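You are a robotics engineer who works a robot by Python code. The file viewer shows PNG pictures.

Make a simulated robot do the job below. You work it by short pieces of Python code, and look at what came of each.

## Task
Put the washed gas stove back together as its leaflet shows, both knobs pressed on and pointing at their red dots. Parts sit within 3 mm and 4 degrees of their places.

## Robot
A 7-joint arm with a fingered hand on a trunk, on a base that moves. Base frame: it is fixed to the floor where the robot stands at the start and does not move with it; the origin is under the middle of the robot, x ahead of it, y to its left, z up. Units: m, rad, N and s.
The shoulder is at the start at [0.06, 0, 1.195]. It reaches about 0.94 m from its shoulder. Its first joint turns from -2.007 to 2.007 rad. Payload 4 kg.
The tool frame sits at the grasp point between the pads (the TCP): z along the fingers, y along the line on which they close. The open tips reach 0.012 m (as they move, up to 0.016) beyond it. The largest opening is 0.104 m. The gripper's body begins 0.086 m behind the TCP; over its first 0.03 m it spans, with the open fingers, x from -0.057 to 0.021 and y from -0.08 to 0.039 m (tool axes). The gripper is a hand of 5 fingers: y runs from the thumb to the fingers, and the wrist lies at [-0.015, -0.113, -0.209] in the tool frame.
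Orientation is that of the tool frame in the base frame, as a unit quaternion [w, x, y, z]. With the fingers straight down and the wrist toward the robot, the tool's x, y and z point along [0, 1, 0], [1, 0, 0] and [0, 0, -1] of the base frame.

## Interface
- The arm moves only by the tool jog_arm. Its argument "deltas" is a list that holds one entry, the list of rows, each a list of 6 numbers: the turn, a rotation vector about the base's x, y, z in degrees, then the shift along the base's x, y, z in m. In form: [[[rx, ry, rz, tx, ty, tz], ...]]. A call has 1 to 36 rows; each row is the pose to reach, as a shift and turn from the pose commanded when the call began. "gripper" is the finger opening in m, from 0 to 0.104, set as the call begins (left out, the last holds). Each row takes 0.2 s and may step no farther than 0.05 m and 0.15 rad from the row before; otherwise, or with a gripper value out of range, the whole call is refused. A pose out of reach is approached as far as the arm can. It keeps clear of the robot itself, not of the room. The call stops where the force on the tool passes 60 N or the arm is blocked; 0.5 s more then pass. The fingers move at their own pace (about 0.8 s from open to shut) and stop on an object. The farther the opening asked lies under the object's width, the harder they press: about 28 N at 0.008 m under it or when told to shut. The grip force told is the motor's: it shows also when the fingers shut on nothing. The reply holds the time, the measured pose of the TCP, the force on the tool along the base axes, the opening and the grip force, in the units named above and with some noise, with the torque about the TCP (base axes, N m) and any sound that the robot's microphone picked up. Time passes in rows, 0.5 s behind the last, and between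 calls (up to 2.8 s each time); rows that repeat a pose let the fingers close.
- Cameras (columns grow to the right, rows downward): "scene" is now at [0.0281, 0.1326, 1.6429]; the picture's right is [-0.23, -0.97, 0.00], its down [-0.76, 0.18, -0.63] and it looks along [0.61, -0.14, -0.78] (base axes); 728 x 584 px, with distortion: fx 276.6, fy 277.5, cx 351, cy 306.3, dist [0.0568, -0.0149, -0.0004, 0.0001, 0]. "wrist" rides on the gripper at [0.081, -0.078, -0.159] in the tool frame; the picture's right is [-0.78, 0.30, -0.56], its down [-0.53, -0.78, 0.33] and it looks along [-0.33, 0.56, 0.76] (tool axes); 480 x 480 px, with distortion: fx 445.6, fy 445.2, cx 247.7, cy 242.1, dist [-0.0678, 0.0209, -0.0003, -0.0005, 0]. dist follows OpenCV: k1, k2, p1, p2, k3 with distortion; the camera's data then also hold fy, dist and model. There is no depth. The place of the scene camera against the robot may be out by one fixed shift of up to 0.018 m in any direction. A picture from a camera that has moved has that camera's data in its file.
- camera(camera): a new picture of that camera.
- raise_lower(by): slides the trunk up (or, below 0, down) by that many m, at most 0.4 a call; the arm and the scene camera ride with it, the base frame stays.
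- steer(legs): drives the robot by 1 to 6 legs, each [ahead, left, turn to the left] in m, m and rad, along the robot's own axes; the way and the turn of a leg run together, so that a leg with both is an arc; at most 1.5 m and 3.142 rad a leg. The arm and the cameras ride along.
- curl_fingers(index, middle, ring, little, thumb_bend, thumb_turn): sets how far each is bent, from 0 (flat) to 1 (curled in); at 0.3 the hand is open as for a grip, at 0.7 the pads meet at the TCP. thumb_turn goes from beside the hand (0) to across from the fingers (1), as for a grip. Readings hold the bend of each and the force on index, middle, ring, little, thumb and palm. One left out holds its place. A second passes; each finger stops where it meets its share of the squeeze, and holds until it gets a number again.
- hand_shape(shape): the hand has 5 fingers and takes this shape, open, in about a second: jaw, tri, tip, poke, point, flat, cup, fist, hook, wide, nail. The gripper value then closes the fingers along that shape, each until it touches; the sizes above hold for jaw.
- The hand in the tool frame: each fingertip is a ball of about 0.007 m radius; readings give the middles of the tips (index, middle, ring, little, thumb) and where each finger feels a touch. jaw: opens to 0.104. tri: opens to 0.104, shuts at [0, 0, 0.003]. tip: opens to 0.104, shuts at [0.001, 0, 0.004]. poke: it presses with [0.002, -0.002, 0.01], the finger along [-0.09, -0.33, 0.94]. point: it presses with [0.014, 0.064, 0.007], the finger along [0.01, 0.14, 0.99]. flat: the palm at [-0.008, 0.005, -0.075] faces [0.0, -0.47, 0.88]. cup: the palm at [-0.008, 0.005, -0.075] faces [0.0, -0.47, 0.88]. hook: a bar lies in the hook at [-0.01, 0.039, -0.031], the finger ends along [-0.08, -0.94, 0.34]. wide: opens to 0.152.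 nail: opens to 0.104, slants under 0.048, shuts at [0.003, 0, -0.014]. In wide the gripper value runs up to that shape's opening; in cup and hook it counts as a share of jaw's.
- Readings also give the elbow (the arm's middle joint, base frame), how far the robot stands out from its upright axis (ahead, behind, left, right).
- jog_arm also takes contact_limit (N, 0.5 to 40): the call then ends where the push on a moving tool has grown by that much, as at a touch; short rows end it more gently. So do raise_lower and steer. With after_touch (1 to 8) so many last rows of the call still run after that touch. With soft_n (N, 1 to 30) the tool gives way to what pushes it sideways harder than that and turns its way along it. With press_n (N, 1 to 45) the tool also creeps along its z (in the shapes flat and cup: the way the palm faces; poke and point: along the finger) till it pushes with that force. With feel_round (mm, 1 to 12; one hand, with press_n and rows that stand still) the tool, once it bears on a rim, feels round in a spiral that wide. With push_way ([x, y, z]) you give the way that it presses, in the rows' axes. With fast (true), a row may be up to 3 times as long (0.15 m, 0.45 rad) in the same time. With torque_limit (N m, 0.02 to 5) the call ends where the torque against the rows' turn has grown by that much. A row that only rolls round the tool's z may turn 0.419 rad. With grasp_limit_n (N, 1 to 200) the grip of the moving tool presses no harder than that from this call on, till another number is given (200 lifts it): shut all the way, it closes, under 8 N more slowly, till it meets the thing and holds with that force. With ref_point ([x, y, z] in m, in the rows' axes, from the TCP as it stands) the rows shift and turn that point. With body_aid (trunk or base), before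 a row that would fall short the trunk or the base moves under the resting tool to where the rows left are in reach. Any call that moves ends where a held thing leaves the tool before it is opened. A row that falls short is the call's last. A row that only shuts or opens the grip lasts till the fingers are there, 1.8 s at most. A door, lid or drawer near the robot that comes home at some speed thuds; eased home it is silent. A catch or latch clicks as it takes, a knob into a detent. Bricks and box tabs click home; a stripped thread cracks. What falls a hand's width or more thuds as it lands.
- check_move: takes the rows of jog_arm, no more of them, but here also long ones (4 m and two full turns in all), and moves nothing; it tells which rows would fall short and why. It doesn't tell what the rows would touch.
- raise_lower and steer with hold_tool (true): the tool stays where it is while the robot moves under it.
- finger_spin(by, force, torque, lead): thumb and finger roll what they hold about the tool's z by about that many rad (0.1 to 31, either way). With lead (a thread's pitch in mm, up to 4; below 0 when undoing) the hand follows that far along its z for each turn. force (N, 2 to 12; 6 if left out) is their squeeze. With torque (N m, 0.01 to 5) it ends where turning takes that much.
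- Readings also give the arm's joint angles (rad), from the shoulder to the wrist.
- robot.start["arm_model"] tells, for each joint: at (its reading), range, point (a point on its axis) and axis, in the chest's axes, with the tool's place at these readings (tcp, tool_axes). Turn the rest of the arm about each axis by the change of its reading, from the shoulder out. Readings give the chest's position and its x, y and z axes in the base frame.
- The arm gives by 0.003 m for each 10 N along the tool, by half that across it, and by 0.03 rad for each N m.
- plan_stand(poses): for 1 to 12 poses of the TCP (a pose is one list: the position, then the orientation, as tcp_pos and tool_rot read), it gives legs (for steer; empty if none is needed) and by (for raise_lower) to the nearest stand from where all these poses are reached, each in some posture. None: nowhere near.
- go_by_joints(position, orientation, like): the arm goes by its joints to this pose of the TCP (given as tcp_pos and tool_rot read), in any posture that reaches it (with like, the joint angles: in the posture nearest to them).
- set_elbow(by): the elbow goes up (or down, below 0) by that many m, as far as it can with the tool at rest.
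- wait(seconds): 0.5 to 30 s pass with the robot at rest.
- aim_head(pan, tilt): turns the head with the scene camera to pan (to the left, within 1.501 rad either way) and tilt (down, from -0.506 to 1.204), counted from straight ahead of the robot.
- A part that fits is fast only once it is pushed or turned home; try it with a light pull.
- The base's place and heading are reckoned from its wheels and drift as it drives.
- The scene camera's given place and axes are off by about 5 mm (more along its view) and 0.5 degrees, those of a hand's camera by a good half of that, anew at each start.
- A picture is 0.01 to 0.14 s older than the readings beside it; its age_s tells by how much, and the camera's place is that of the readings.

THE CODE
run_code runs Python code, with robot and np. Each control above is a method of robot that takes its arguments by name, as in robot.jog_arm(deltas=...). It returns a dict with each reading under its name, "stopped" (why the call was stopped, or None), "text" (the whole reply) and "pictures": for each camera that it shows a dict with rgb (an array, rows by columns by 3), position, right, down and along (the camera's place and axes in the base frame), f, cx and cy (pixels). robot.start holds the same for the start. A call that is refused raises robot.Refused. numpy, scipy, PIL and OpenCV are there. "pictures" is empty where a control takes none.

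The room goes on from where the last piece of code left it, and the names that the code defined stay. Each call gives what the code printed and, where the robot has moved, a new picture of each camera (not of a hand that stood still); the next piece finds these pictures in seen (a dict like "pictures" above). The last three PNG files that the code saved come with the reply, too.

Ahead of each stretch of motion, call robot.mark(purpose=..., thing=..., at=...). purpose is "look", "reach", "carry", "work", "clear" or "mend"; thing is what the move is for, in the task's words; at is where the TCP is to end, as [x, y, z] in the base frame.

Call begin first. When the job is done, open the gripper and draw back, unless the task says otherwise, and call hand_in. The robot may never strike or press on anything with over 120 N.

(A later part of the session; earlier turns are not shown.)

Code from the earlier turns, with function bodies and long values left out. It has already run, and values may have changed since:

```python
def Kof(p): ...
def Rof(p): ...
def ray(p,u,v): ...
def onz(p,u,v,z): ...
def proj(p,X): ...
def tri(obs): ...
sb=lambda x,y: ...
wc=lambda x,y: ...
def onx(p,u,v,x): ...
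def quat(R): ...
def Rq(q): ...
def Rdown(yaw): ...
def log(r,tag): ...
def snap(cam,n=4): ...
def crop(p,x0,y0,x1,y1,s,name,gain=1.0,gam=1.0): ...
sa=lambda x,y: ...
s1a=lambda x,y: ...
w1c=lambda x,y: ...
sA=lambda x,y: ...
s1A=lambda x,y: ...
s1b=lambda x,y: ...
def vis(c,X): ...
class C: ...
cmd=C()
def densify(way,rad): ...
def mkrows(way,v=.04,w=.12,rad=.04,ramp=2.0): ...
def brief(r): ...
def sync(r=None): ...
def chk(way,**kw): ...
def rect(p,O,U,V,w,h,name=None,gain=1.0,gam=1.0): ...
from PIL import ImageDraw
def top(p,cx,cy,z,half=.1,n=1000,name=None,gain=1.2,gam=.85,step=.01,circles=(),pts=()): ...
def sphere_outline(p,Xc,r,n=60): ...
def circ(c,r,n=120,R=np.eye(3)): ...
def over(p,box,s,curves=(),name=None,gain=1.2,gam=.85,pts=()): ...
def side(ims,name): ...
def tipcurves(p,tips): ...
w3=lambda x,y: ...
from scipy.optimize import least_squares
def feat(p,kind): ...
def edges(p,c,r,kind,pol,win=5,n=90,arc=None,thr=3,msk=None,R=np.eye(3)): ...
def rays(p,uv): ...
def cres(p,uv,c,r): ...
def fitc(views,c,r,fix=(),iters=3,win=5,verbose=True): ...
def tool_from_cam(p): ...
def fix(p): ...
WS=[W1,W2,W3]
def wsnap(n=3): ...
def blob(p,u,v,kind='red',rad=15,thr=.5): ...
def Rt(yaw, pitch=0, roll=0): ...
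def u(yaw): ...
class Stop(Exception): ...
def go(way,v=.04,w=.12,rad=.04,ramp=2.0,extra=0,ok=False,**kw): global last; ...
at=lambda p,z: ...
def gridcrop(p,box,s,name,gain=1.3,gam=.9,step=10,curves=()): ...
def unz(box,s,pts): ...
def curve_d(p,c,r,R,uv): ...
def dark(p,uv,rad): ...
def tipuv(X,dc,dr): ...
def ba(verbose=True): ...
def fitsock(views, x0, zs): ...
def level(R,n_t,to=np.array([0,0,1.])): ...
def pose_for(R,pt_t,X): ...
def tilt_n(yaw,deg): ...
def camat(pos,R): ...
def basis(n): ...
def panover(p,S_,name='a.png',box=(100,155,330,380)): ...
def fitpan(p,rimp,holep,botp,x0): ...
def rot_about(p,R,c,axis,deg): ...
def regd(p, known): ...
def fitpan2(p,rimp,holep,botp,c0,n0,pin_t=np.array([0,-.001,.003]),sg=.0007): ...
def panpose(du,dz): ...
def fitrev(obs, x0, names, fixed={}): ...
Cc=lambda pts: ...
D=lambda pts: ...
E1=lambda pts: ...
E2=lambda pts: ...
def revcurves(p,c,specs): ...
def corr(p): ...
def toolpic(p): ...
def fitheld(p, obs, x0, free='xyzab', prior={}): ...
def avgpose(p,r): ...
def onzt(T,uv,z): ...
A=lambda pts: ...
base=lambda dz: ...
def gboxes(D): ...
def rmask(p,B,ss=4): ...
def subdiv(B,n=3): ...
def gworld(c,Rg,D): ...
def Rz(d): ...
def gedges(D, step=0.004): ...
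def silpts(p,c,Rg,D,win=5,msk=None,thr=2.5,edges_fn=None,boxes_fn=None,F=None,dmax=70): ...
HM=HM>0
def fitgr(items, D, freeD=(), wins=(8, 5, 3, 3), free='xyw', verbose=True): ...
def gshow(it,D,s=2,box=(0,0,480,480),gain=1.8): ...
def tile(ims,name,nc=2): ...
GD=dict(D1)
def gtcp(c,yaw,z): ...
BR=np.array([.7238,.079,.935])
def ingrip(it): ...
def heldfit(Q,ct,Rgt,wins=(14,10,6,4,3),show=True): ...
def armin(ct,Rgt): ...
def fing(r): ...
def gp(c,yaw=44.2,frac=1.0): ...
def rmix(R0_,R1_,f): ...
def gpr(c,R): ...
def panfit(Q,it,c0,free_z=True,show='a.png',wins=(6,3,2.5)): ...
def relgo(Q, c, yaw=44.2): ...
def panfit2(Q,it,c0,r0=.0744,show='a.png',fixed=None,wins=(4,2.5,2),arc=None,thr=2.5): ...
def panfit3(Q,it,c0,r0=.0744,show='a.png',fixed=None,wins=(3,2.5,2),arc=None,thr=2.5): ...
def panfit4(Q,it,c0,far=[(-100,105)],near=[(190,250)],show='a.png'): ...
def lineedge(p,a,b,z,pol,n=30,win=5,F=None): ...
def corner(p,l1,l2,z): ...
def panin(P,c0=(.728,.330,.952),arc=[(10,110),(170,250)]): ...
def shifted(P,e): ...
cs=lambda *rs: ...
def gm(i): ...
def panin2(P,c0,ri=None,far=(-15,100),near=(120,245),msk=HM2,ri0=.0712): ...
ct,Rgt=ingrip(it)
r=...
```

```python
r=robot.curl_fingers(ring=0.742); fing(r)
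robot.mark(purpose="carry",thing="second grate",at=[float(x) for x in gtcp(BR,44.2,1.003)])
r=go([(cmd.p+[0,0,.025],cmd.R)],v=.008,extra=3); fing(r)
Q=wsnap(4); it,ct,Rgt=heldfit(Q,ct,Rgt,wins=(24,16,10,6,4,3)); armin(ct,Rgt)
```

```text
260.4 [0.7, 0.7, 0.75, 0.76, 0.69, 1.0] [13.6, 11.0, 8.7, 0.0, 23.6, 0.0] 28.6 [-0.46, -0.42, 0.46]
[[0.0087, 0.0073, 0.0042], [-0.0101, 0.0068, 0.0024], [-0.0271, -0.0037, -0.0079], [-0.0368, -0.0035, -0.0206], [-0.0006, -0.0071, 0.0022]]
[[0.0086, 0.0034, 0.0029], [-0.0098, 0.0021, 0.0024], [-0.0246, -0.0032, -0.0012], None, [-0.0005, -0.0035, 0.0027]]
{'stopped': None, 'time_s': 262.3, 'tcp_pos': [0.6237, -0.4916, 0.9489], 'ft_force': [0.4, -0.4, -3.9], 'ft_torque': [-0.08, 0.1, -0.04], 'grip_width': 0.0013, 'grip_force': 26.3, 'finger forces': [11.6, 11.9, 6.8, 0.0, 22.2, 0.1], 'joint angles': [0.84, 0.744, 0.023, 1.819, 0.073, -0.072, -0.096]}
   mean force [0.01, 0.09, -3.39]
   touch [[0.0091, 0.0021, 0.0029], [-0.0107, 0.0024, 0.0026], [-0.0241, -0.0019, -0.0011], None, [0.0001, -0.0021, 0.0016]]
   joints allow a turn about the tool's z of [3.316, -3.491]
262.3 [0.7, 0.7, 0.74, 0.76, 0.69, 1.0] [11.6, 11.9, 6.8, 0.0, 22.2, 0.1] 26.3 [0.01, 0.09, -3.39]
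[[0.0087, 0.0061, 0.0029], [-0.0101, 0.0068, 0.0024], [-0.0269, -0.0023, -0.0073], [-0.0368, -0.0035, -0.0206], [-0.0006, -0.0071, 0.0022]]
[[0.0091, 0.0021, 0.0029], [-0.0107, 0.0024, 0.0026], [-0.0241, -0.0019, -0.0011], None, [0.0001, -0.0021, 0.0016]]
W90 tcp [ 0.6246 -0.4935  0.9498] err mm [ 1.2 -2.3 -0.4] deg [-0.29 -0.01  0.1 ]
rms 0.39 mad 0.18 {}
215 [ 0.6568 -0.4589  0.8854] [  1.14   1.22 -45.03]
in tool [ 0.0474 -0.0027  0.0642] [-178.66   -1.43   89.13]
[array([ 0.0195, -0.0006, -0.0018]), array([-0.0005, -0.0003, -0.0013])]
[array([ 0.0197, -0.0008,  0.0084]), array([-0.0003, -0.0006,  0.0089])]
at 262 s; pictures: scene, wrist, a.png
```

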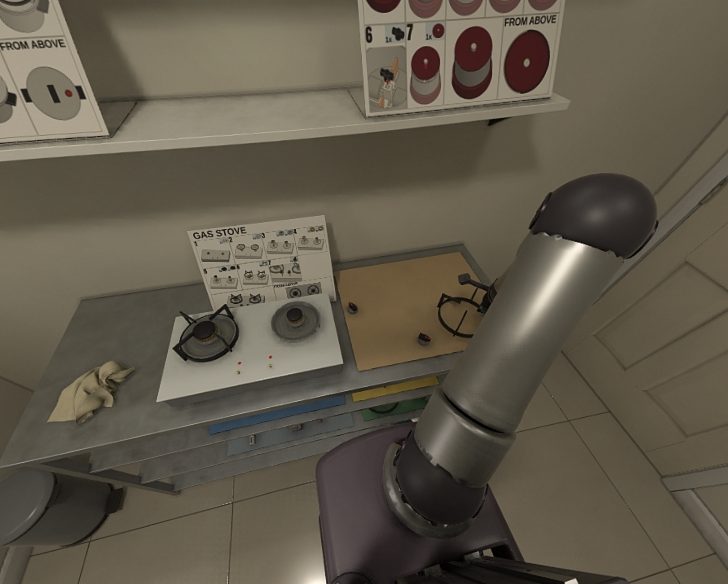

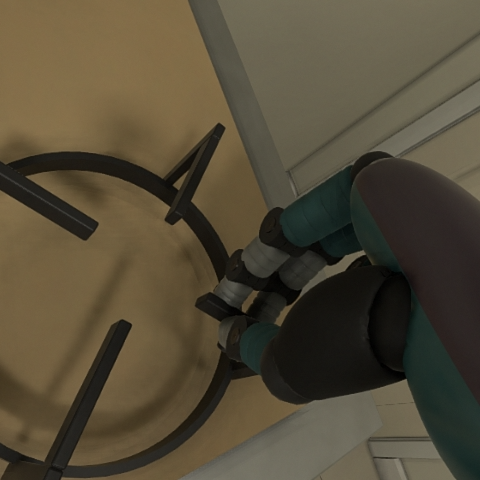

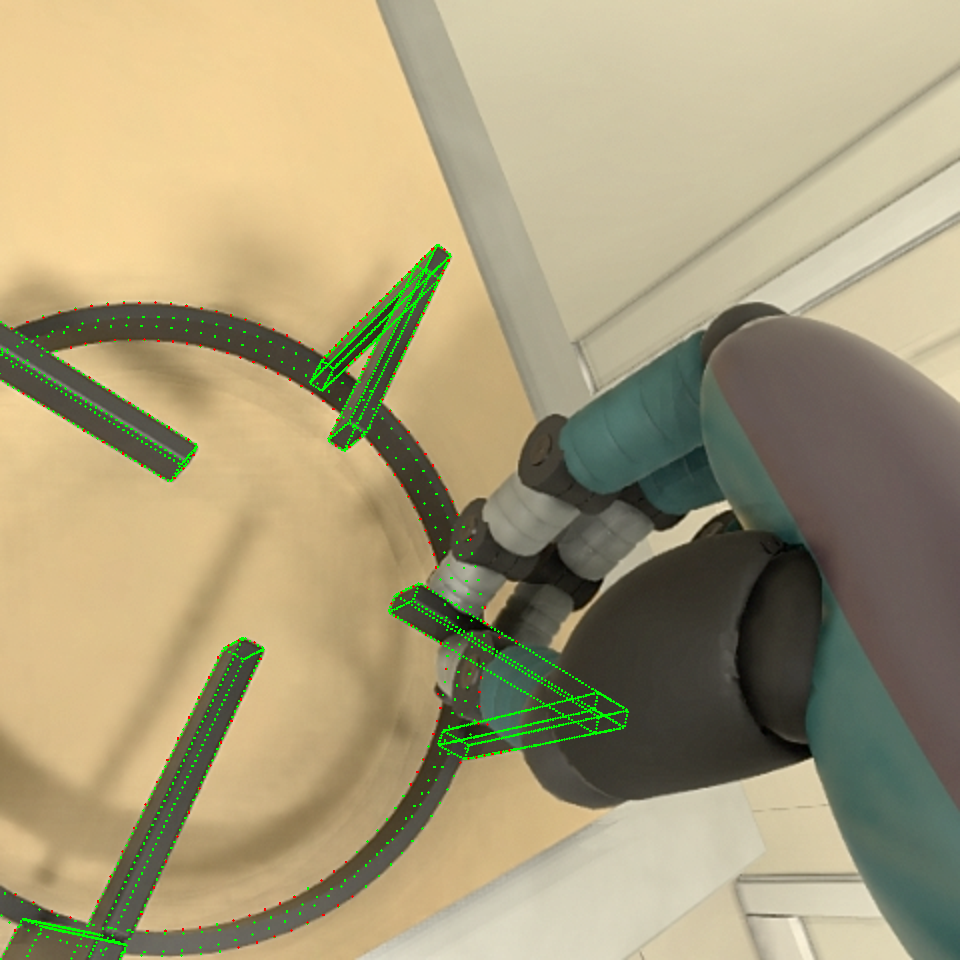

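```python
R_end=gp(BR)[1]; BR2=np.array([.7238,.0802,.937])
w=[gpr([.662,-.44,.94],rmix(cmd.R,R_end,.08)),gpr([.695,-.21,1.012],rmix(cmd.R,R_end,.5)),gpr(at(BR2,1.012),R_end),gpr(at(BR2,.959),R_end)]
chk(w,v=.026,w=.08,ramp=4)
r=go(w,v=.026,w=.08,rad=.03,ramp=4,extra=1); fing(r)
Q=wsnap(5); it,ct,Rgt=heldfit(Q,ct,Rgt,wins=(14,10,6,4,3),show=False); armin(ct,Rgt)
cp,e=panfit3(Q,it,[.724,.0805,.952],wins=(5,3,2.5,2)); print(it['c']-cp)
```

```text
30 every row is in reach
fingertips at the last pose, as now bent (base frame): [[0.756, 0.059, 1.02], [0.769, 0.045, 1.021], [0.773, 0.026, 1.031], [0.78, 0.019, 1.045], [0.752, 0.043, 1.021]]
{'stopped': None, 'time_s': 269.7, 'tcp_pos': [0.7572, 0.046, 1.0213], 'ft_force': [0.4, -0.5, -3.7], 'ft_torque': [-0.11, -0.1, 0.03], 'grip_width': 0.0014, 'grip_force': 25.6, 'finger forces': [11.1, 12.2, 6.6, 0.1, 22.0, 0.0], 'joint angles': [0.408, 0.735, 0.73, 1.778, -0.264, 0.208, -0.471]}
   touch [[0.0084, 0.0028, 0.0035], [-0.0094, 0.0023, 0.0031], [-0.0238, -0.0008, -0.0007], None, [0.0007, -0.0012, 0.0018]]
   joints allow a turn about the tool's z of [3.84, -2.967]
269.7 [0.7, 0.7, 0.74, 0.76, 0.69, 1.0] [11.1, 12.2, 6.6, 0.1, 22.0, 0.0] 25.6 None
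[[0.0087, 0.0061, 0.0029], [-0.0104, 0.0076, 0.0037], [-0.0269, -0.0026, -0.0065], [-0.0368, -0.0035, -0.0206], [-0.0006, -0.0071, 0.0022]]
[[0.0084, 0.0028, 0.0035], [-0.0094, 0.0023, 0.0031], [-0.0238, -0.0008, -0.0007], None, [0.0007, -0.0012, 0.0018]]
W91 tcp [0.7576 0.0474 1.0239] err mm [ 1.5 -0.1 -0.4] deg [ 0.5  -0.39 -0.15]
rms 0.71 mad 0.21 {}
189 [0.725  0.0795 0.9583] [-0.05  0.3  44.86]
in tool [ 0.0471 -0.0042  0.0646] [-178.76   -2.35   88.3 ]
[array([ 0.0194, -0.0007, -0.0014]), array([-0.0006, -0.0001, -0.001 ])]
[array([ 0.0196, -0.0011,  0.0088]), array([-0.0004, -0.0005,  0.0092])]
{'x': 0.7234, 'y': 0.0798, 'z': 0.9564, 'r': 0.0744} rms 1.25
{'x': 0.7237, 'y': 0.0796, 'z': 0.9565, 'r': 0.0744} rms 0.78
{'x': 0.7239, 'y': 0.0796, 'z': 0.9564, 'r': 0.0744} rms 0.67
{'x': 0.7238, 'y': 0.0797, 'z': 0.9564, 'r': 0.0744} rms 0.46
74
[ 0.0011 -0.0001  0.0019]
at 270 s; pictures: scene, wrist, a.png
```

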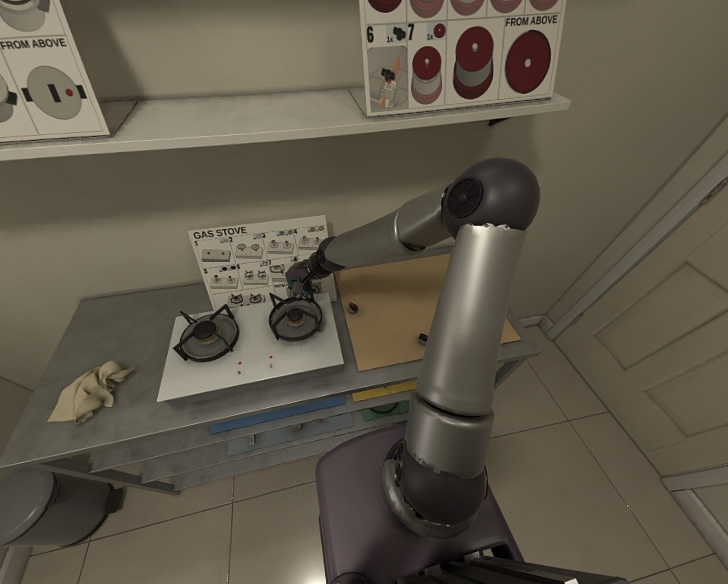

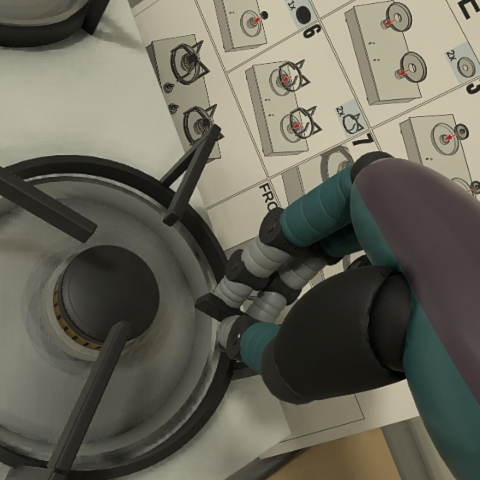

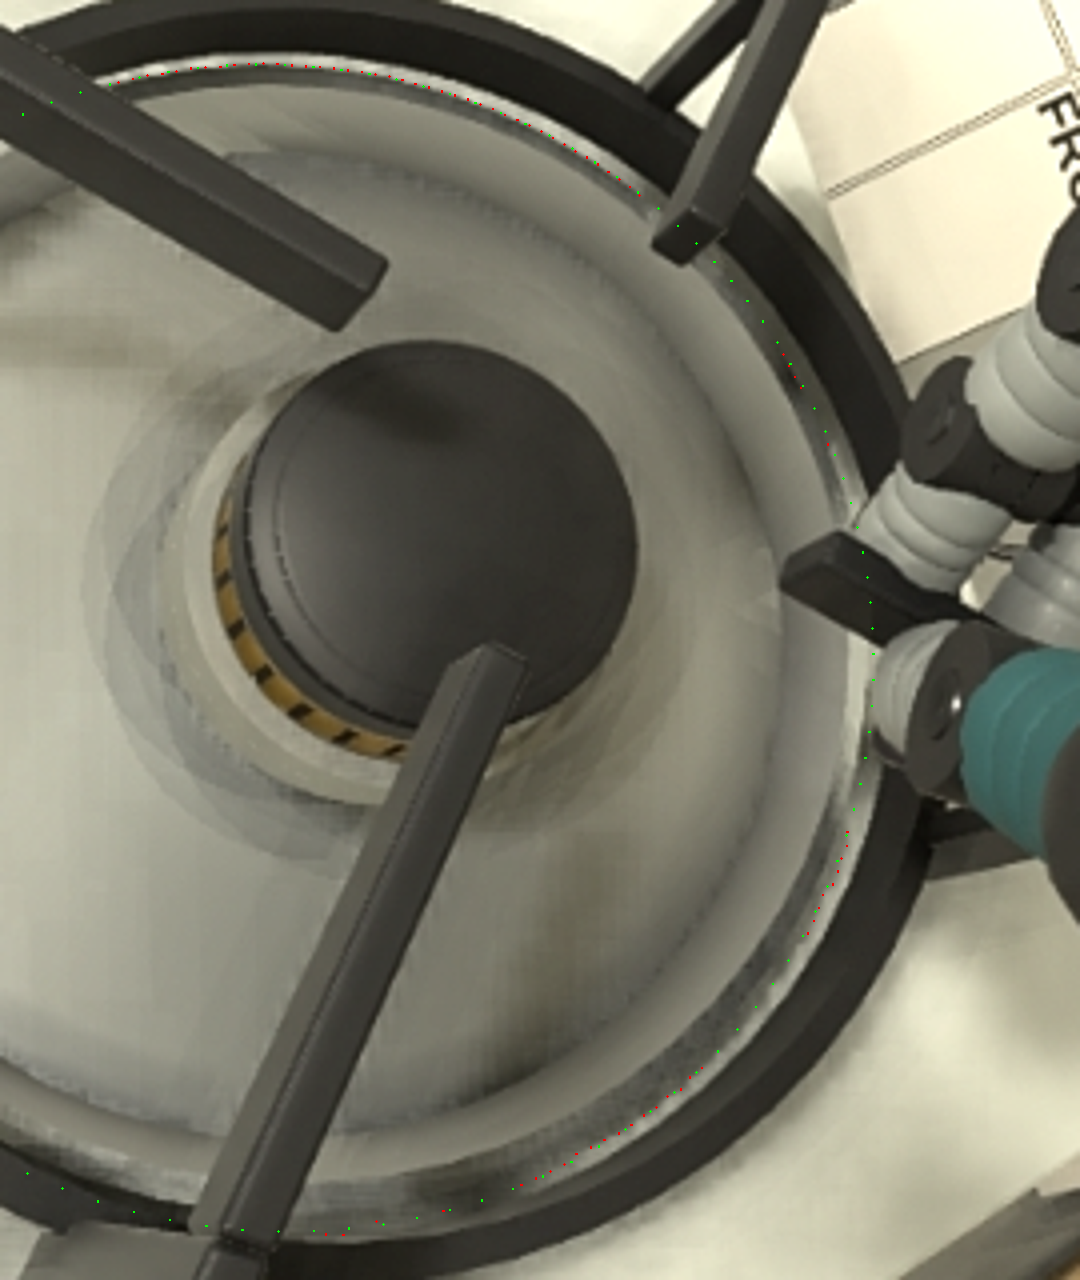

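```python
p0=cmd.p.copy()
r=go([(p0+[-.0011,-.0001,-.0005],cmd.R),(p0+[-.0011,-.0001,-.0195],cmd.R)],v=.003,rad=.001,contact_limit=3,ok=True); fing(r)
Q=wsnap(5); it,ct,Rgt=heldfit(Q,ct,Rgt,wins=(8,6,4,3),show=False)
cp=panfit4(Q,it,it['c']+[0,0,.0143],far=[(-85,105)],near=[(180,215)]); print(it['c']-cp)
```

```text
{'stopped': None, 'time_s': 272.0, 'tcp_pos': [0.7567, 0.0478, 1.0039], 'ft_force': [-0.4, -1.0, -3.6], 'ft_torque': [-0.1, -0.09, 0.01], 'grip_width': 0.0014, 'grip_force': 26.3, 'finger forces': [11.0, 12.2, 6.7, 0.0, 22.0, 0.0], 'joint angles': [0.389, 0.768, 0.7, 1.784, -0.276, 0.166, -0.475]}
   touch [[0.009, 0.0037, 0.0031], [-0.01, 0.0027, 0.0034], [-0.0245, -0.0011, -0.0008], None, [0.0, -0.0021, 0.0017]]
   joints allow a turn about the tool's z of [3.84, -2.967]
272.0 [0.7, 0.7, 0.74, 0.76, 0.69, 1.0] [11.0, 12.2, 6.7, 0.0, 22.0, 0.0] 26.3 None
[[0.0087, 0.0061, 0.0029], [-0.0104, 0.0076, 0.0037], [-0.0269, -0.0026, -0.0065], [-0.0368, -0.0035, -0.0206], [-0.0006, -0.0071, 0.0022]]
[[0.009, 0.0037, 0.0031], [-0.01, 0.0027, 0.0034], [-0.0245, -0.0011, -0.0008], None, [0.0, -0.0021, 0.0017]]
W92 tcp [0.7559 0.0474 1.0039] err mm [ 1.  -0.  -0.9] deg [ 0.38 -0.26 -0.11]
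rms 0.7 mad 0.21 {}
150 [0.7234 0.0794 0.9381] [-0.13  0.33 44.91]
in tool [ 0.047  -0.004   0.0647] [-178.85   -2.2    88.29]
{'x': 0.7238, 'y': 0.081, 'z': 0.9518, 'r': 0.0744} rms 0.12
{'x': 0.7238, 'y': 0.081, 'z': 0.9518, 'r': 0.0744} rms 0.13
{'x': 0.7238, 'y': 0.081, 'z': 0.9518, 'r': 0.0744} rms 0.13
61
[-0.0004 -0.0016 -0.0138]
at 272 s; pictures: scene, wrist, a.png
```

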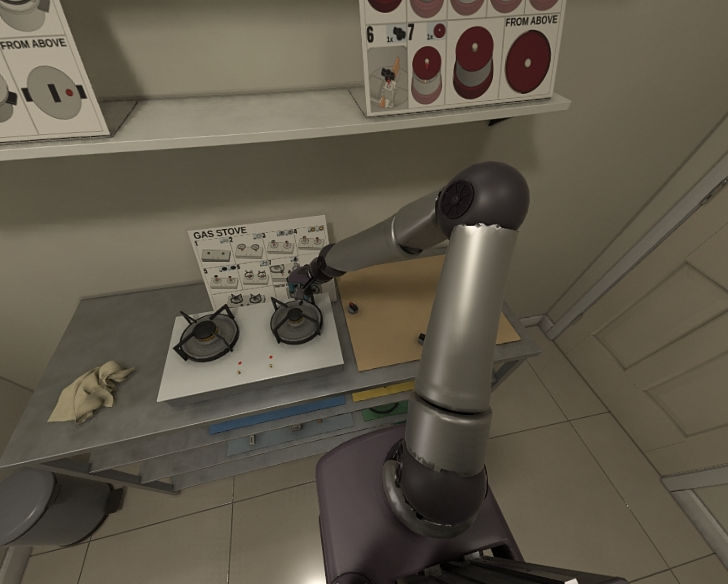

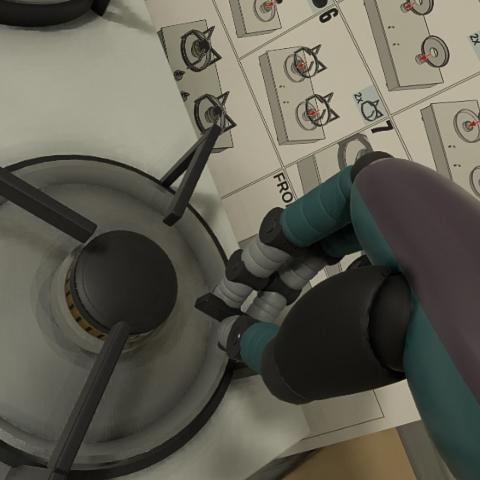

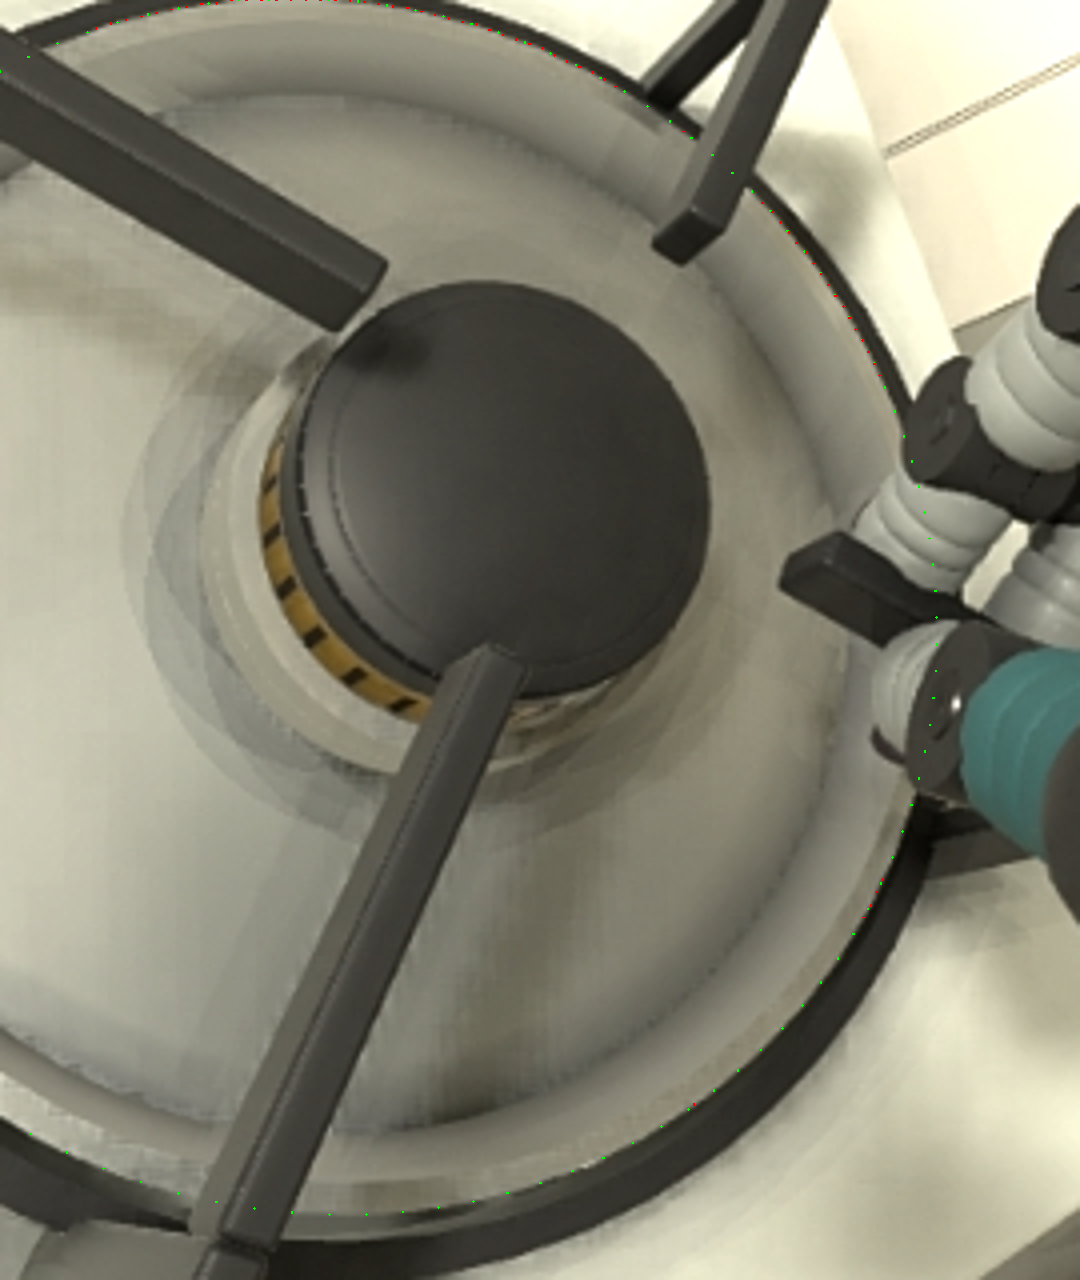

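```python
r=go([(cmd.p+[0,0,-.002],cmd.R)],v=.001,ramp=1,contact_limit=3,ok=True); fing(r)
robot.mark(purpose="clear",thing="second grate",at=[float(x) for x in cmd.p])
r=robot.jog_arm(deltas=[[[0]*6]],gripper=0.034); fing(r); print(r['shape'])
Q=wsnap(4); it=dict(p=Q,c=it['c'],R=it['R']); fitgr([it],GD,(),wins=(8,6,4,3),free='xyzabw')
cp=panfit4(Q,it,it['c']+[0,.001,.0143],far=[(-85,105)],near=[(180,215)],show=None); print(it['c']-cp); GR=dict(it)
# knobs in stored pictures
KN=[np.array([.790,-.113,.875]),np.array([.606,-.308,.875])]
for k,K in enumerate(KN):
    L=[]
    for i,p in enumerate(WS):
        c=(K-p['position'])@Rof(p)
        if c[2]>.03 and np.abs(c[:2]/c[2]).max()<.56:
            q=proj(p,K)[0]
            if 15<q.min() and q.max()<465 and not HM[int(q[1]),int(q[0])]: L.append((i+1,round(float(np.linalg.norm(c)),2)))
    print(k,L)
```

```text
{'stopped': None, 'time_s': 273.1, 'tcp_pos': [0.7567, 0.0476, 1.0035], 'ft_force': [0.4, 1.4, -2.4], 'ft_torque': [-0.1, -0.13, -0.03], 'grip_width': 0.0014, 'grip_force': 26.5, 'finger forces': [11.2, 12.3, 7.7, 0.1, 22.1, 0.0], 'joint angles': [0.389, 0.77, 0.7, 1.784, -0.276, 0.164, -0.476]}
   touch [[0.0094, 0.003, 0.0033], [-0.0106, 0.003, 0.0031], [-0.0237, -0.0014, 0.0001], None, [-0.0003, -0.0014, 0.0021]]
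   joints allow a turn about the tool's z of [3.84, -2.967]
273.1 [0.7, 0.7, 0.74, 0.76, 0.69, 1.0] [11.2, 12.3, 7.7, 0.1, 22.1, 0.0] 26.5 None
[[0.0087, 0.0061, 0.0029], [-0.0104, 0.0076, 0.0037], [-0.0269, -0.0026, -0.0065], [-0.0368, -0.0035, -0.0206], [-0.0006, -0.0071, 0.0022]]
[[0.0094, 0.003, 0.0033], [-0.0106, 0.003, 0.0031], [-0.0237, -0.0014, 0.0001], None, [-0.0003, -0.0014, 0.0021]]
274.8 [0.57, 0.57, 0.95, 0.96, 0.55, 1.0] [0.0, 0.0, 0.0, 0.1, 0.1, 0.1] 0.2 [0.03, -0.05, 0.19]
[[0.01, 0.024, 0.0032], [-0.0092, 0.0239, 0.0035], [-0.0251, -0.0077, -0.0543], [-0.0367, -0.0082, -0.0609], [0.0003, -0.0253, 0.0031]]
None
tri
W93 tcp [0.7561 0.0467 1.0018] err mm [ 1.2 -0.8 -1. ] deg [-0.06 -0.17 -0.18]
rms 0.72 mad 0.16 {}
162 [0.7239 0.0792 0.9368] [-0.12  0.02 44.74]
{'x': 0.724, 'y': 0.0808, 'z': 0.9514, 'r': 0.0744} rms 0.57
{'x': 0.7239, 'y': 0.0808, 'z': 0.9514, 'r': 0.0744} rms 0.31
{'x': 0.7242, 'y': 0.081, 'z': 0.9511, 'r': 0.0744} rms 0.11
58
[-0.0003 -0.0017 -0.0142]
0 [(3, 0.29), (4, 0.25), (5, 0.24), (6, 0.25), (7, 0.26), (8, 0.26), (9, 0.34), (10, 0.33), (11, 0.33), (12, 0.38), (28, 0.39), (29, 0.4), (30, 0.4), (31, 0.4)]
1 [(1, 0.51)]
at 275 s; pictures: scene, wrist
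```

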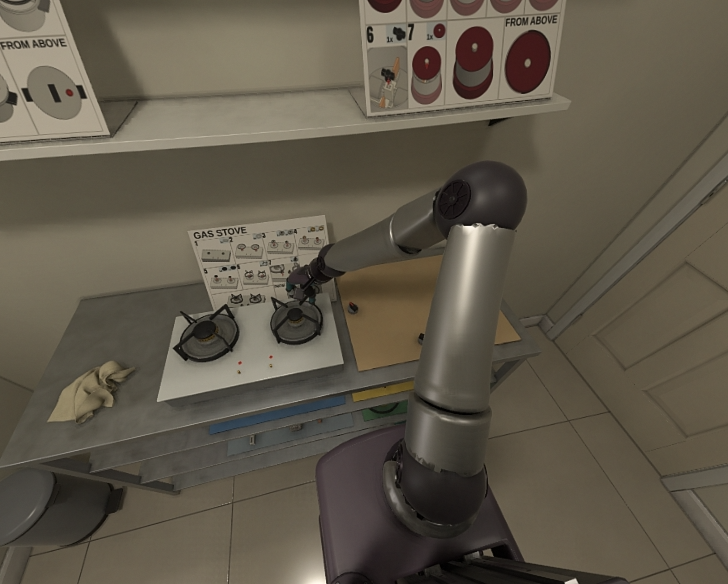

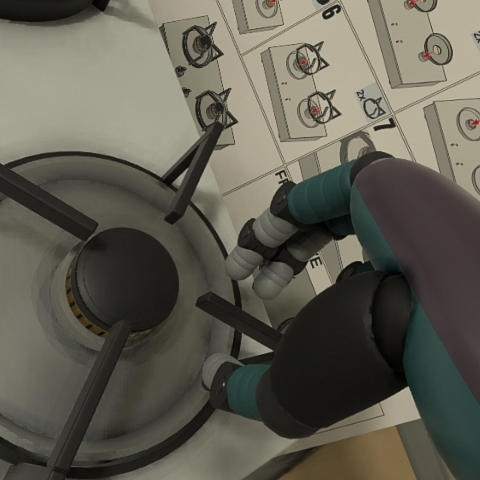

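```python
def cropX(p,X,half,s,gain=2.0,curves=(),lab=None):
    q=proj(p,X)[0].astype(int); x0=int(np.clip(q[0]-half,0,p['rgb'].shape[1]-2*half)); y0=int(np.clip(q[1]-half,0,p['rgb'].shape[0]-2*half))
    I=gridcrop(p,(x0,y0,x0+2*half,y0+2*half),s,None,gain=gain,curves=curves)
    if lab: ImageDraw.Draw(I).text((40,30),lab,fill=(0,255,255))
    return I
tile([cropX(WS[i-1],KN[0],50,5,lab='W%d'%i) for i in (3,4,5,8,9,12,28,30,43)],'a.png',3)
SH=[np.array([.595,.248,.945]),np.array([.594,.164,.945])]
for k,K in enumerate(SH):
    L=[]
    for i,p in enumerate(WS):
        c=(K-p['position'])@Rof(p)
        if c[2]>.03 and np.abs(c[:2]/c[2]).max()<.58:
            q=proj(p,K)[0]
            if 0<q.min() and q.max()<480: L.append((i+1,round(float(np.linalg.norm(c)),2)))
    print(k,L)
tile([cropX(WS[1],SH[0],25,12,1.4),cropX(WS[1],SH[1],25,12,1.4),cropX(WS[0],KN[1],30,10)],'b.png',3)
```

```text
0 [(2, 0.37), (17, 0.14), (18, 0.14)]
1 [(2, 0.4)]
at 275 s; pictures: a.png, b.png
```

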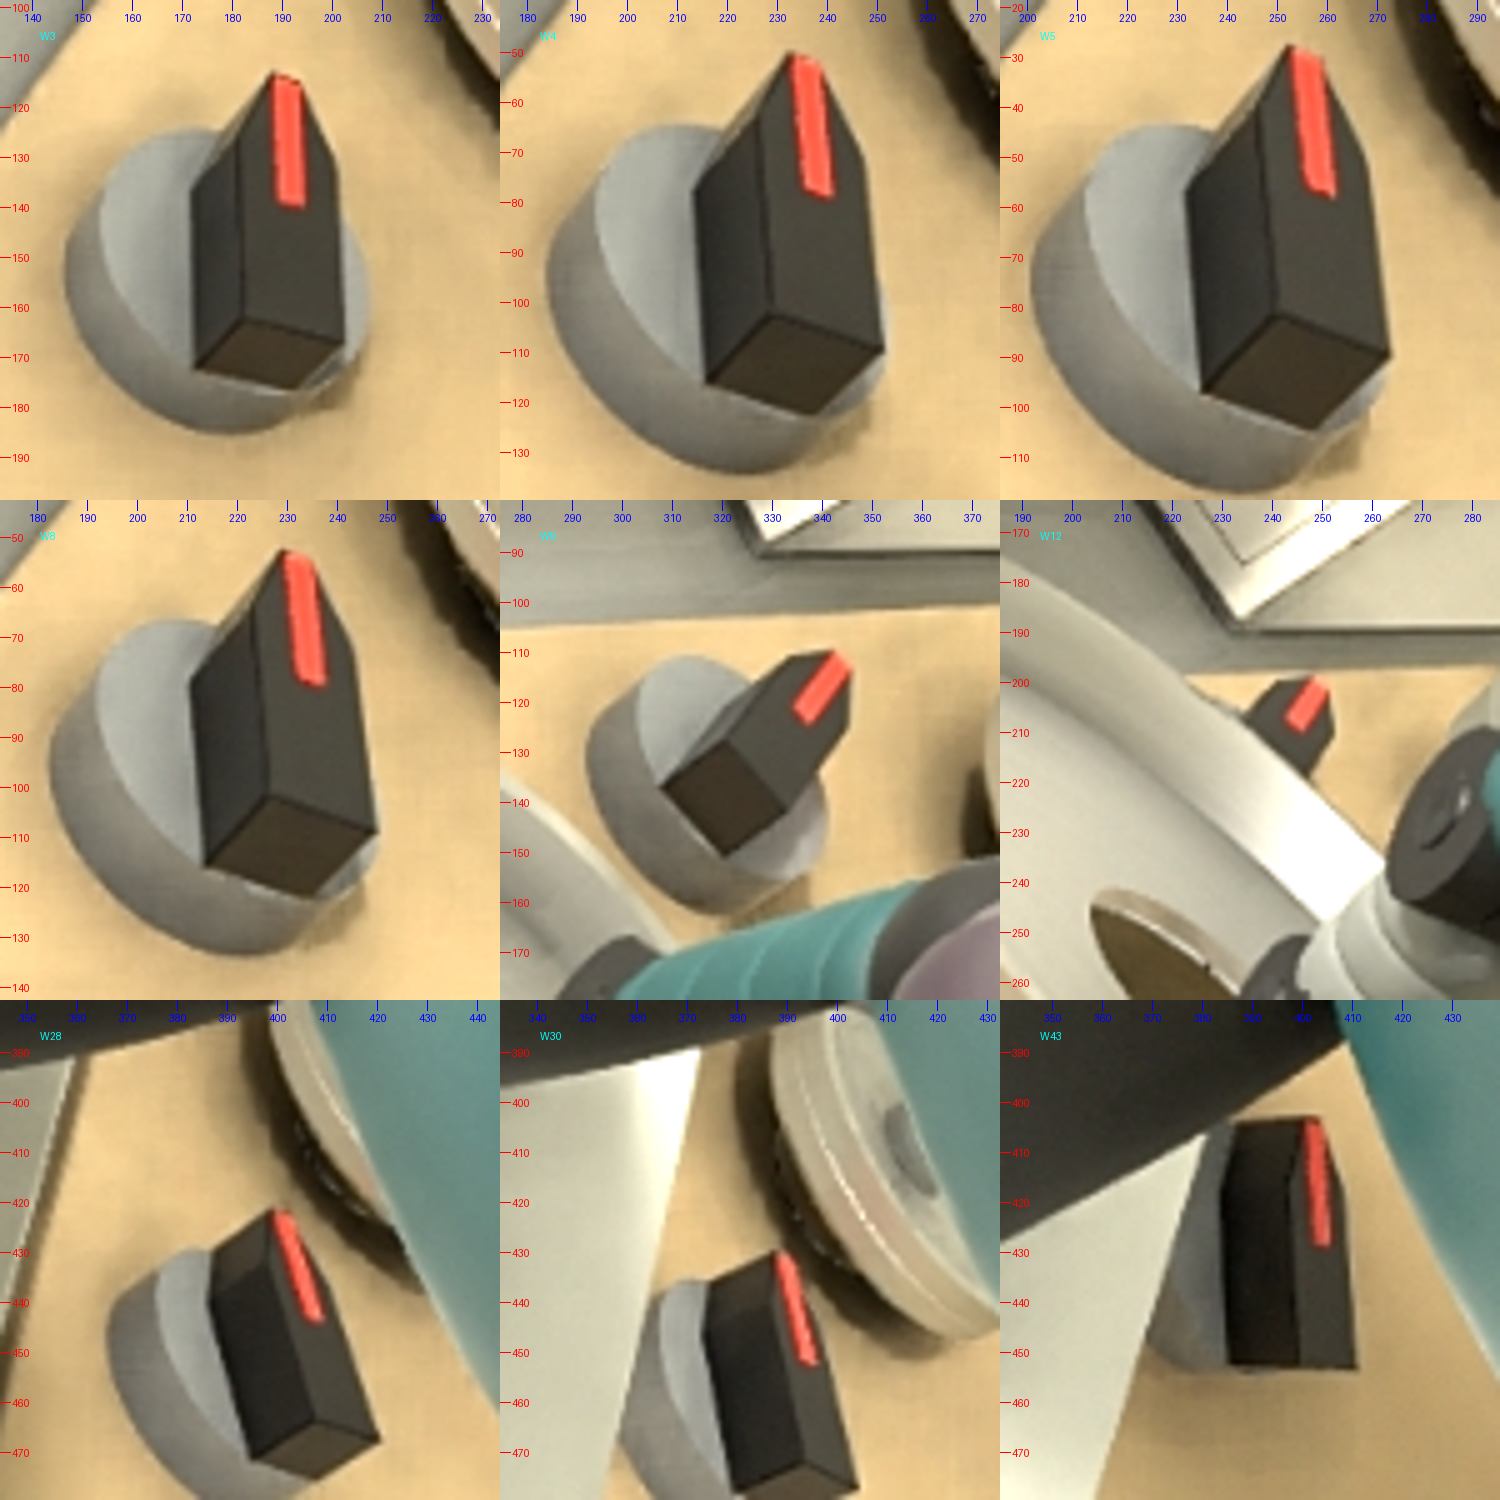

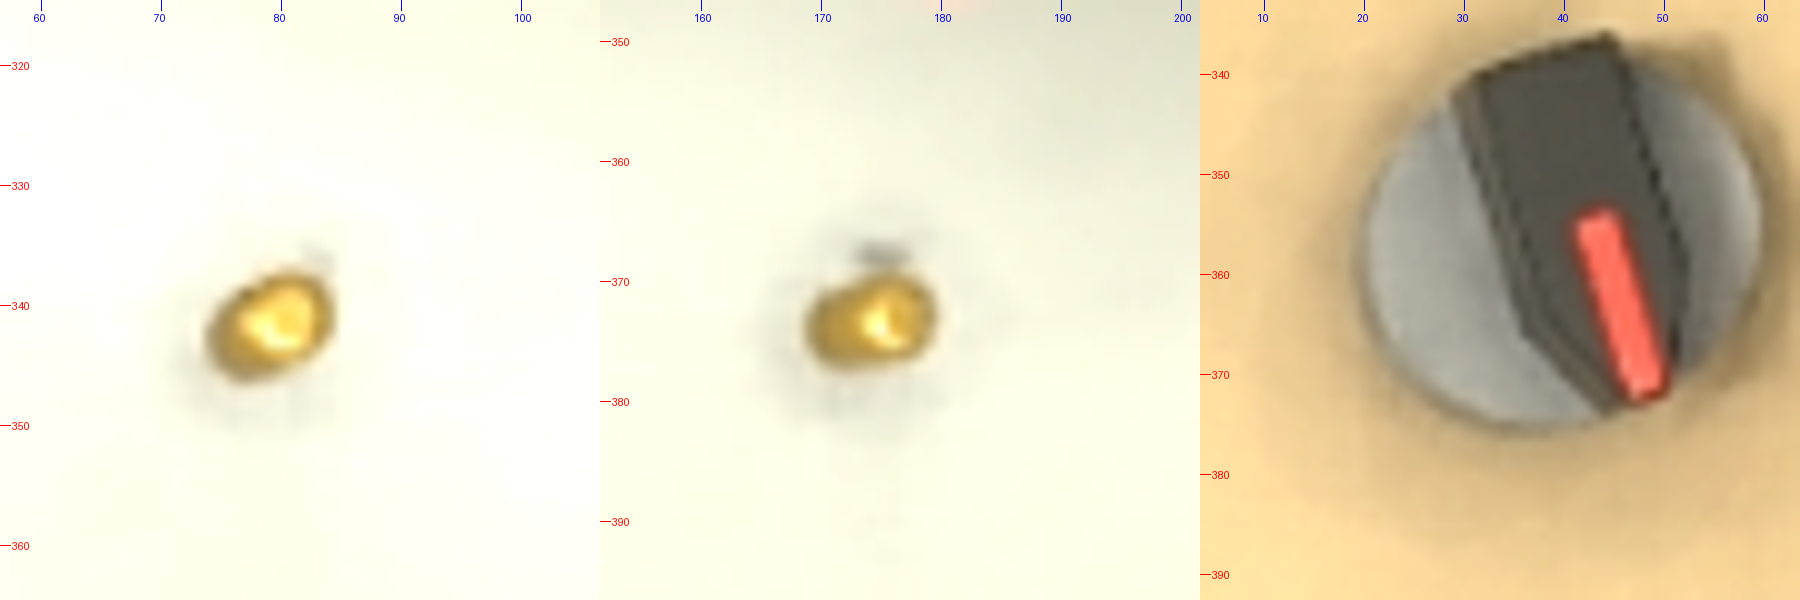

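```python
def uncrop(p,X,half,s,pts):
    q=proj(p,X)[0].astype(int); x0=int(np.clip(q[0]-half,0,480-2*half)); y0=int(np.clip(q[1]-half,0,480-2*half))
    return (np.array(pts,float)+.5)/s-.5+[x0,y0]
KD=dict(R0=.02,R1=.018,h=.012,w=.012,xb=.017,xs=.009,xt=.019,wt=.0035,H=.027,xr=.002)
def kpts(D):
    w=D['w']/2;H=D['H'];h=D['h']
    return dict(tRL=[-D['xb'],w,H],tRR=[-D['xb'],-w,H],bRL=[-D['xb'],w,h],bRR=[-D['xb'],-w,h],tSL=[D['xs'],w,H],tSR=[D['xs'],-w,H],bSL=[D['xs'],w,h],bSR=[D['xs'],-w,h],
      tL=[D['xt'],D['wt']/2,H],tR=[D['xt'],-D['wt']/2,H],bL=[D['xt'],D['wt']/2,h],bR=[D['xt'],-D['wt']/2,h],red=[D['xr'],0,H])
O={3:(dict(tRL=(245,316),tRR=(345,343),bRL=(194,369),bRR=(298,390),tSL=(237,143),tSR=(337,165),bSL=(191,191),tL=(272,71),tR=(301,80),red=(290,206)),[(195,129),(150,138),(112,175),(100,220),(112,285),(150,340),(370,300),(360,250)],[(65,270),(80,335),(130,400),(200,431),(260,431)]),
4:(dict(tRL=(272,313),tRR=(385,350),bRL=(206,382),bRR=(312,417),tSL=(257,120),tSR=(364,153),bSL=(194,190),tL=(288,51),tR=(320,62),red=(319,194)),[(180,124),(130,140),(100,185),(97,230),(118,295),(160,350)],[(46,265),(62,340),(110,410),(180,460),(250,474)]),
9:(dict(tRL=(226,238),tRR=(289,310),bRL=(160,287),bRR=(225,358),tSL=(292,157),tSR=(350,225),tL=(333,150),tR=(352,168),red=(301,217)),[(190,156),(150,170),(135,205),(145,255),(260,378),(305,375),(328,335)],[(86,255),(100,315),(145,375),(205,412)]),
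28:(dict(tRL=(316,420),tRR=(381,441),bRL=(251,459),bRR=(316,480),bSL=(209,305),bL=(212,253),tL=(272,210),red=(315,320)),[(190,250),(160,270),(157,320),(180,385),(215,435)],[(106,340),(125,405),(165,465)])}
keys=list(KD)
def f(v):
    D=dict(zip(keys,v)); c=v[10:13]; Rk=Rz(v[13]*1e3); o=[]; K=kpts(D)
    for j,(i,(pt,t1,t0)) in enumerate(O.items()):
        p=WS[i-1]; cc=c+v[14+3*j:17+3*j]; U=lambda a:uncrop(p,KN[0],50,5,a)
        o.append((proj(p,np.array([K[k] for k in pt])@Rk.T+cc)-U(list(pt.values()))).ravel())
        o.append(curve_d(p,cc+[0,0,D['h']],D['R1'],np.eye(3),U(t1))); o.append(curve_d(p,cc,D['R0'],np.eye(3),U(t0))); o.append(v[14+3*j:17+3*j]/.002)
    o.append([(c[2]-.8602)/.001])
    return np.concatenate(o)
s=least_squares(f,np.r_[list(KD.values()),.79,-.113,.86,.02,np.zeros(12)],x_scale=1e-3,loss='soft_l1')
KD=dict(zip(keys,s.x)); print({k:round(float(v),4) for k,v in KD.items()},s.x[10:13],s.x[13]*1e3,s.x[14:].round(4),s.fun.std())
K1=s.x[10:13].copy(); KY1=s.x[13]*1e3
```

```text
{'R0': 0.0186, 'R1': 0.0191, 'h': 0.0119, 'w': 0.0135, 'xb': 0.0171, 'xs': 0.0082, 'xt': 0.0191, 'wt': 0.0039, 'H': 0.0256, 'xr': 0.0003} [ 0.7897 -0.1136  0.8603] 26.640564817194168 [ 0.0006  0.0012 -0.      0.0006 -0.0003  0.0005 -0.0006  0.0005 -0.0003 -0.0006 -0.0015  0.0004] 0.3407685525459199
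at 275 s; pictures: none, as the robot has not moved
```

```python
print([ (j['range']) for j in robot.start['arm_model']['joints']] if 'joints' in robot.start['arm_model'] else robot.start['arm_model'])
KB=.003
def ktcp(c,ky,dz=0): return np.array(c)-KB*u(ky)+[0,0,.024+dz]
hov=ktcp(K1,KY1,.035)
w=[(cmd.p+[0,0,.04],cmd.R),(at(hov,1.03)+[-.005,.01,0],Rt(KY1+80)),(hov,Rt(KY1+90))]
chk(w+[(ktcp(K1,KY1),Rt(KY1+90))],w=.14)
chk(w+[(ktcp(K1,KY1,.15),Rt(KY1+90)),(np.array([.595,.248,1.05]),Rt(89.2)),(np.array([.595,.248,.96]),Rt(89.2))],v=.06,w=.2)
```

```text
{'at': [0.56252, 0.06528, -0.24819, 1.85511, 0.63966, 0.85015, -1.14633], 'range': [[-1.95477, 1.95477], [-0.31416, 2.70526], [-2.56563, 2.56563], [0.03491, 2.6529], [-2.86234, 2.86234], [-2.00713, 2.00713], [-3.00197, 3.00197]], 'point': [[0.0593, -0.0001, -0.0998], [0.0592, -0.0001, 0.0002], [0.0649, -0.0037, 0.1049], [0.0783, -0.0123, 0.3494], [0.1505, -0.089, 0.3113], [0.3038, -0.2519, 0.2303], [0.346, -0.2519, 0.1744]], 'axis': [[0.0007, 0.0, -1.0], [0.5333, 0.846, 0.0004], [0.0545, -0.0349, 0.9979], [0.7243, 0.6893, -0.0155], [0.6444, -0.6848, -0.3403], [0.7275, 0.4118, 0.5488], [0.6023, -0.0001, -0.7983]], 'slides': [False, False, False, False, False, False, False], 'tcp': [0.4174, -0.237, 0.0212], 'tool_axes': [[0.0001, 1.0, -0.0001], [1.0, -0.0001, 0.0006], [0.0006, -0.0001, -1.0]]}
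15 every row is in reach
fingertips at the last pose, as now bent (base frame): [[0.769, -0.097, 0.879], [0.785, -0.089, 0.879], [0.814, -0.111, 0.937], [0.825, -0.106, 0.944], [0.799, -0.137, 0.88]]
20 every row is in reach
fingertips at the last pose, as now bent (base frame): [[0.587, 0.272, 0.955], [0.605, 0.272, 0.955], [0.621, 0.239, 1.013], [0.633, 0.239, 1.02], [0.596, 0.223, 0.956]]
at 275 s; pictures: scene, wrist
```

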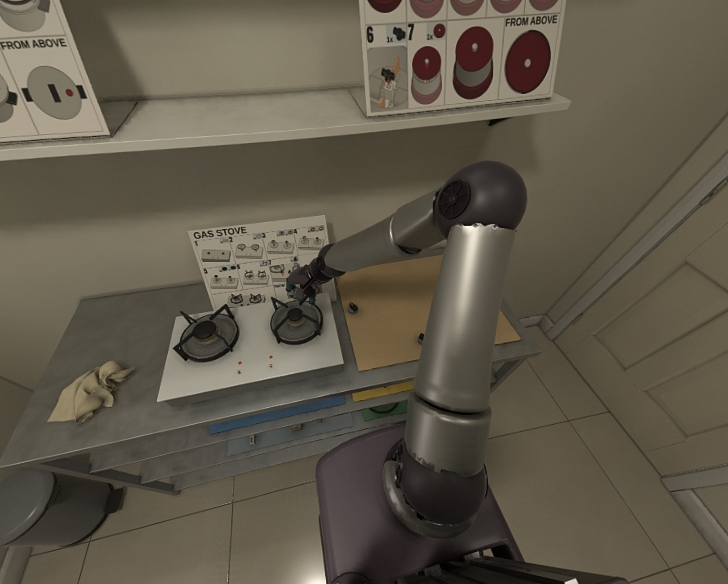

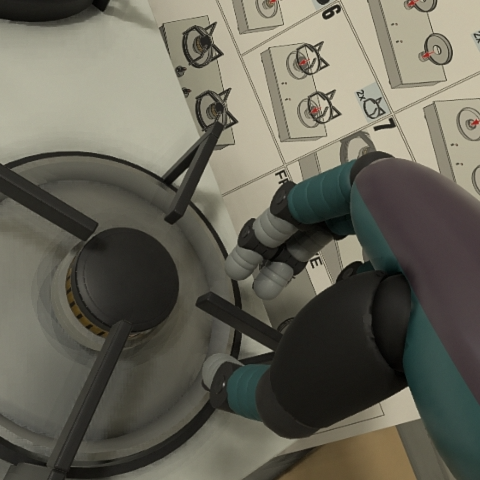

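```python
robot.mark(purpose="reach",thing="knob",at=[float(x) for x in ktcp(K1,KY1)])
r=go(w,v=.04,w=.14,rad=.02)
Q=wsnap(4)
def kedges(D,step=.0025):
    K={k:np.array(v) for k,v in kpts(D).items()}; K0={k:np.array(v) for k,v in kpts(KD0).items()}
    E=[('tRL','tRR'),('tRL','tSL'),('tSL','tL'),('tL','tR'),('tR','tSR'),('tSR','tRR'),('bRL','bRR'),('bRL','bSL'),('bSL','bL'),('bR','bSR'),('bSR','bRR'),('tRL','bRL'),('tRR','bRR'),('tSL','bSL'),('tSR','bSR'),('tL','bL'),('tR','bR')]
    P=[];T=[]
    for a,b in E:
        n=max(1,int(np.linalg.norm(K0[b]-K0[a])/step))
        for s in (np.arange(n)+.5)/n: P.append(K[a]+(K[b]-K[a])*s); T.append((K[b]-K[a])/np.linalg.norm(K[b]-K[a]))
    for r_,h in ((D['R0'],0),(D['R1'],D['h'])):
        for a in np.linspace(0,2*np.pi,60,endpoint=False): P.append([r_*np.cos(a),r_*np.sin(a),h]); T.append([-np.sin(a),np.cos(a),0])
    return np.array(P),np.array(T)
KD0=dict(KD)
def kshow(p,c,Rk,half=90,s=5,gain=2.0,extra=()):
    P,T=kedges(KD,.001) ; return cropX(p,c+Rk@[0,0,.012],half,s,gain,curves=[proj(p,P@Rk.T+c)]+list(extra))
kshow(Q,K1,Rz(KY1)).save('a.png')
```

```text
{'stopped': None, 'time_s': 278.8, 'tcp_pos': [0.7853, -0.1129, 0.917], 'ft_force': [-0.5, -0.6, -0.5], 'ft_torque': [0.0, -0.03, 0.01], 'grip_width': 0.0352, 'grip_force': 0.0, 'finger forces': [0.0, 0.1, 0.0, 0.0, 0.0, 0.0], 'joint angles': [0.585, 1.436, 1.054, 0.953, -0.501, 1.429, -1.925]}
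   joints allow a turn about the tool's z of [5.236, -1.396]
W94 tcp [ 0.7835 -0.1136  0.9181] err mm [-3.5  1.4 -1.2] deg [0.2  0.24 0.09]
at 279 s; pictures: scene, wrist, a.png
```

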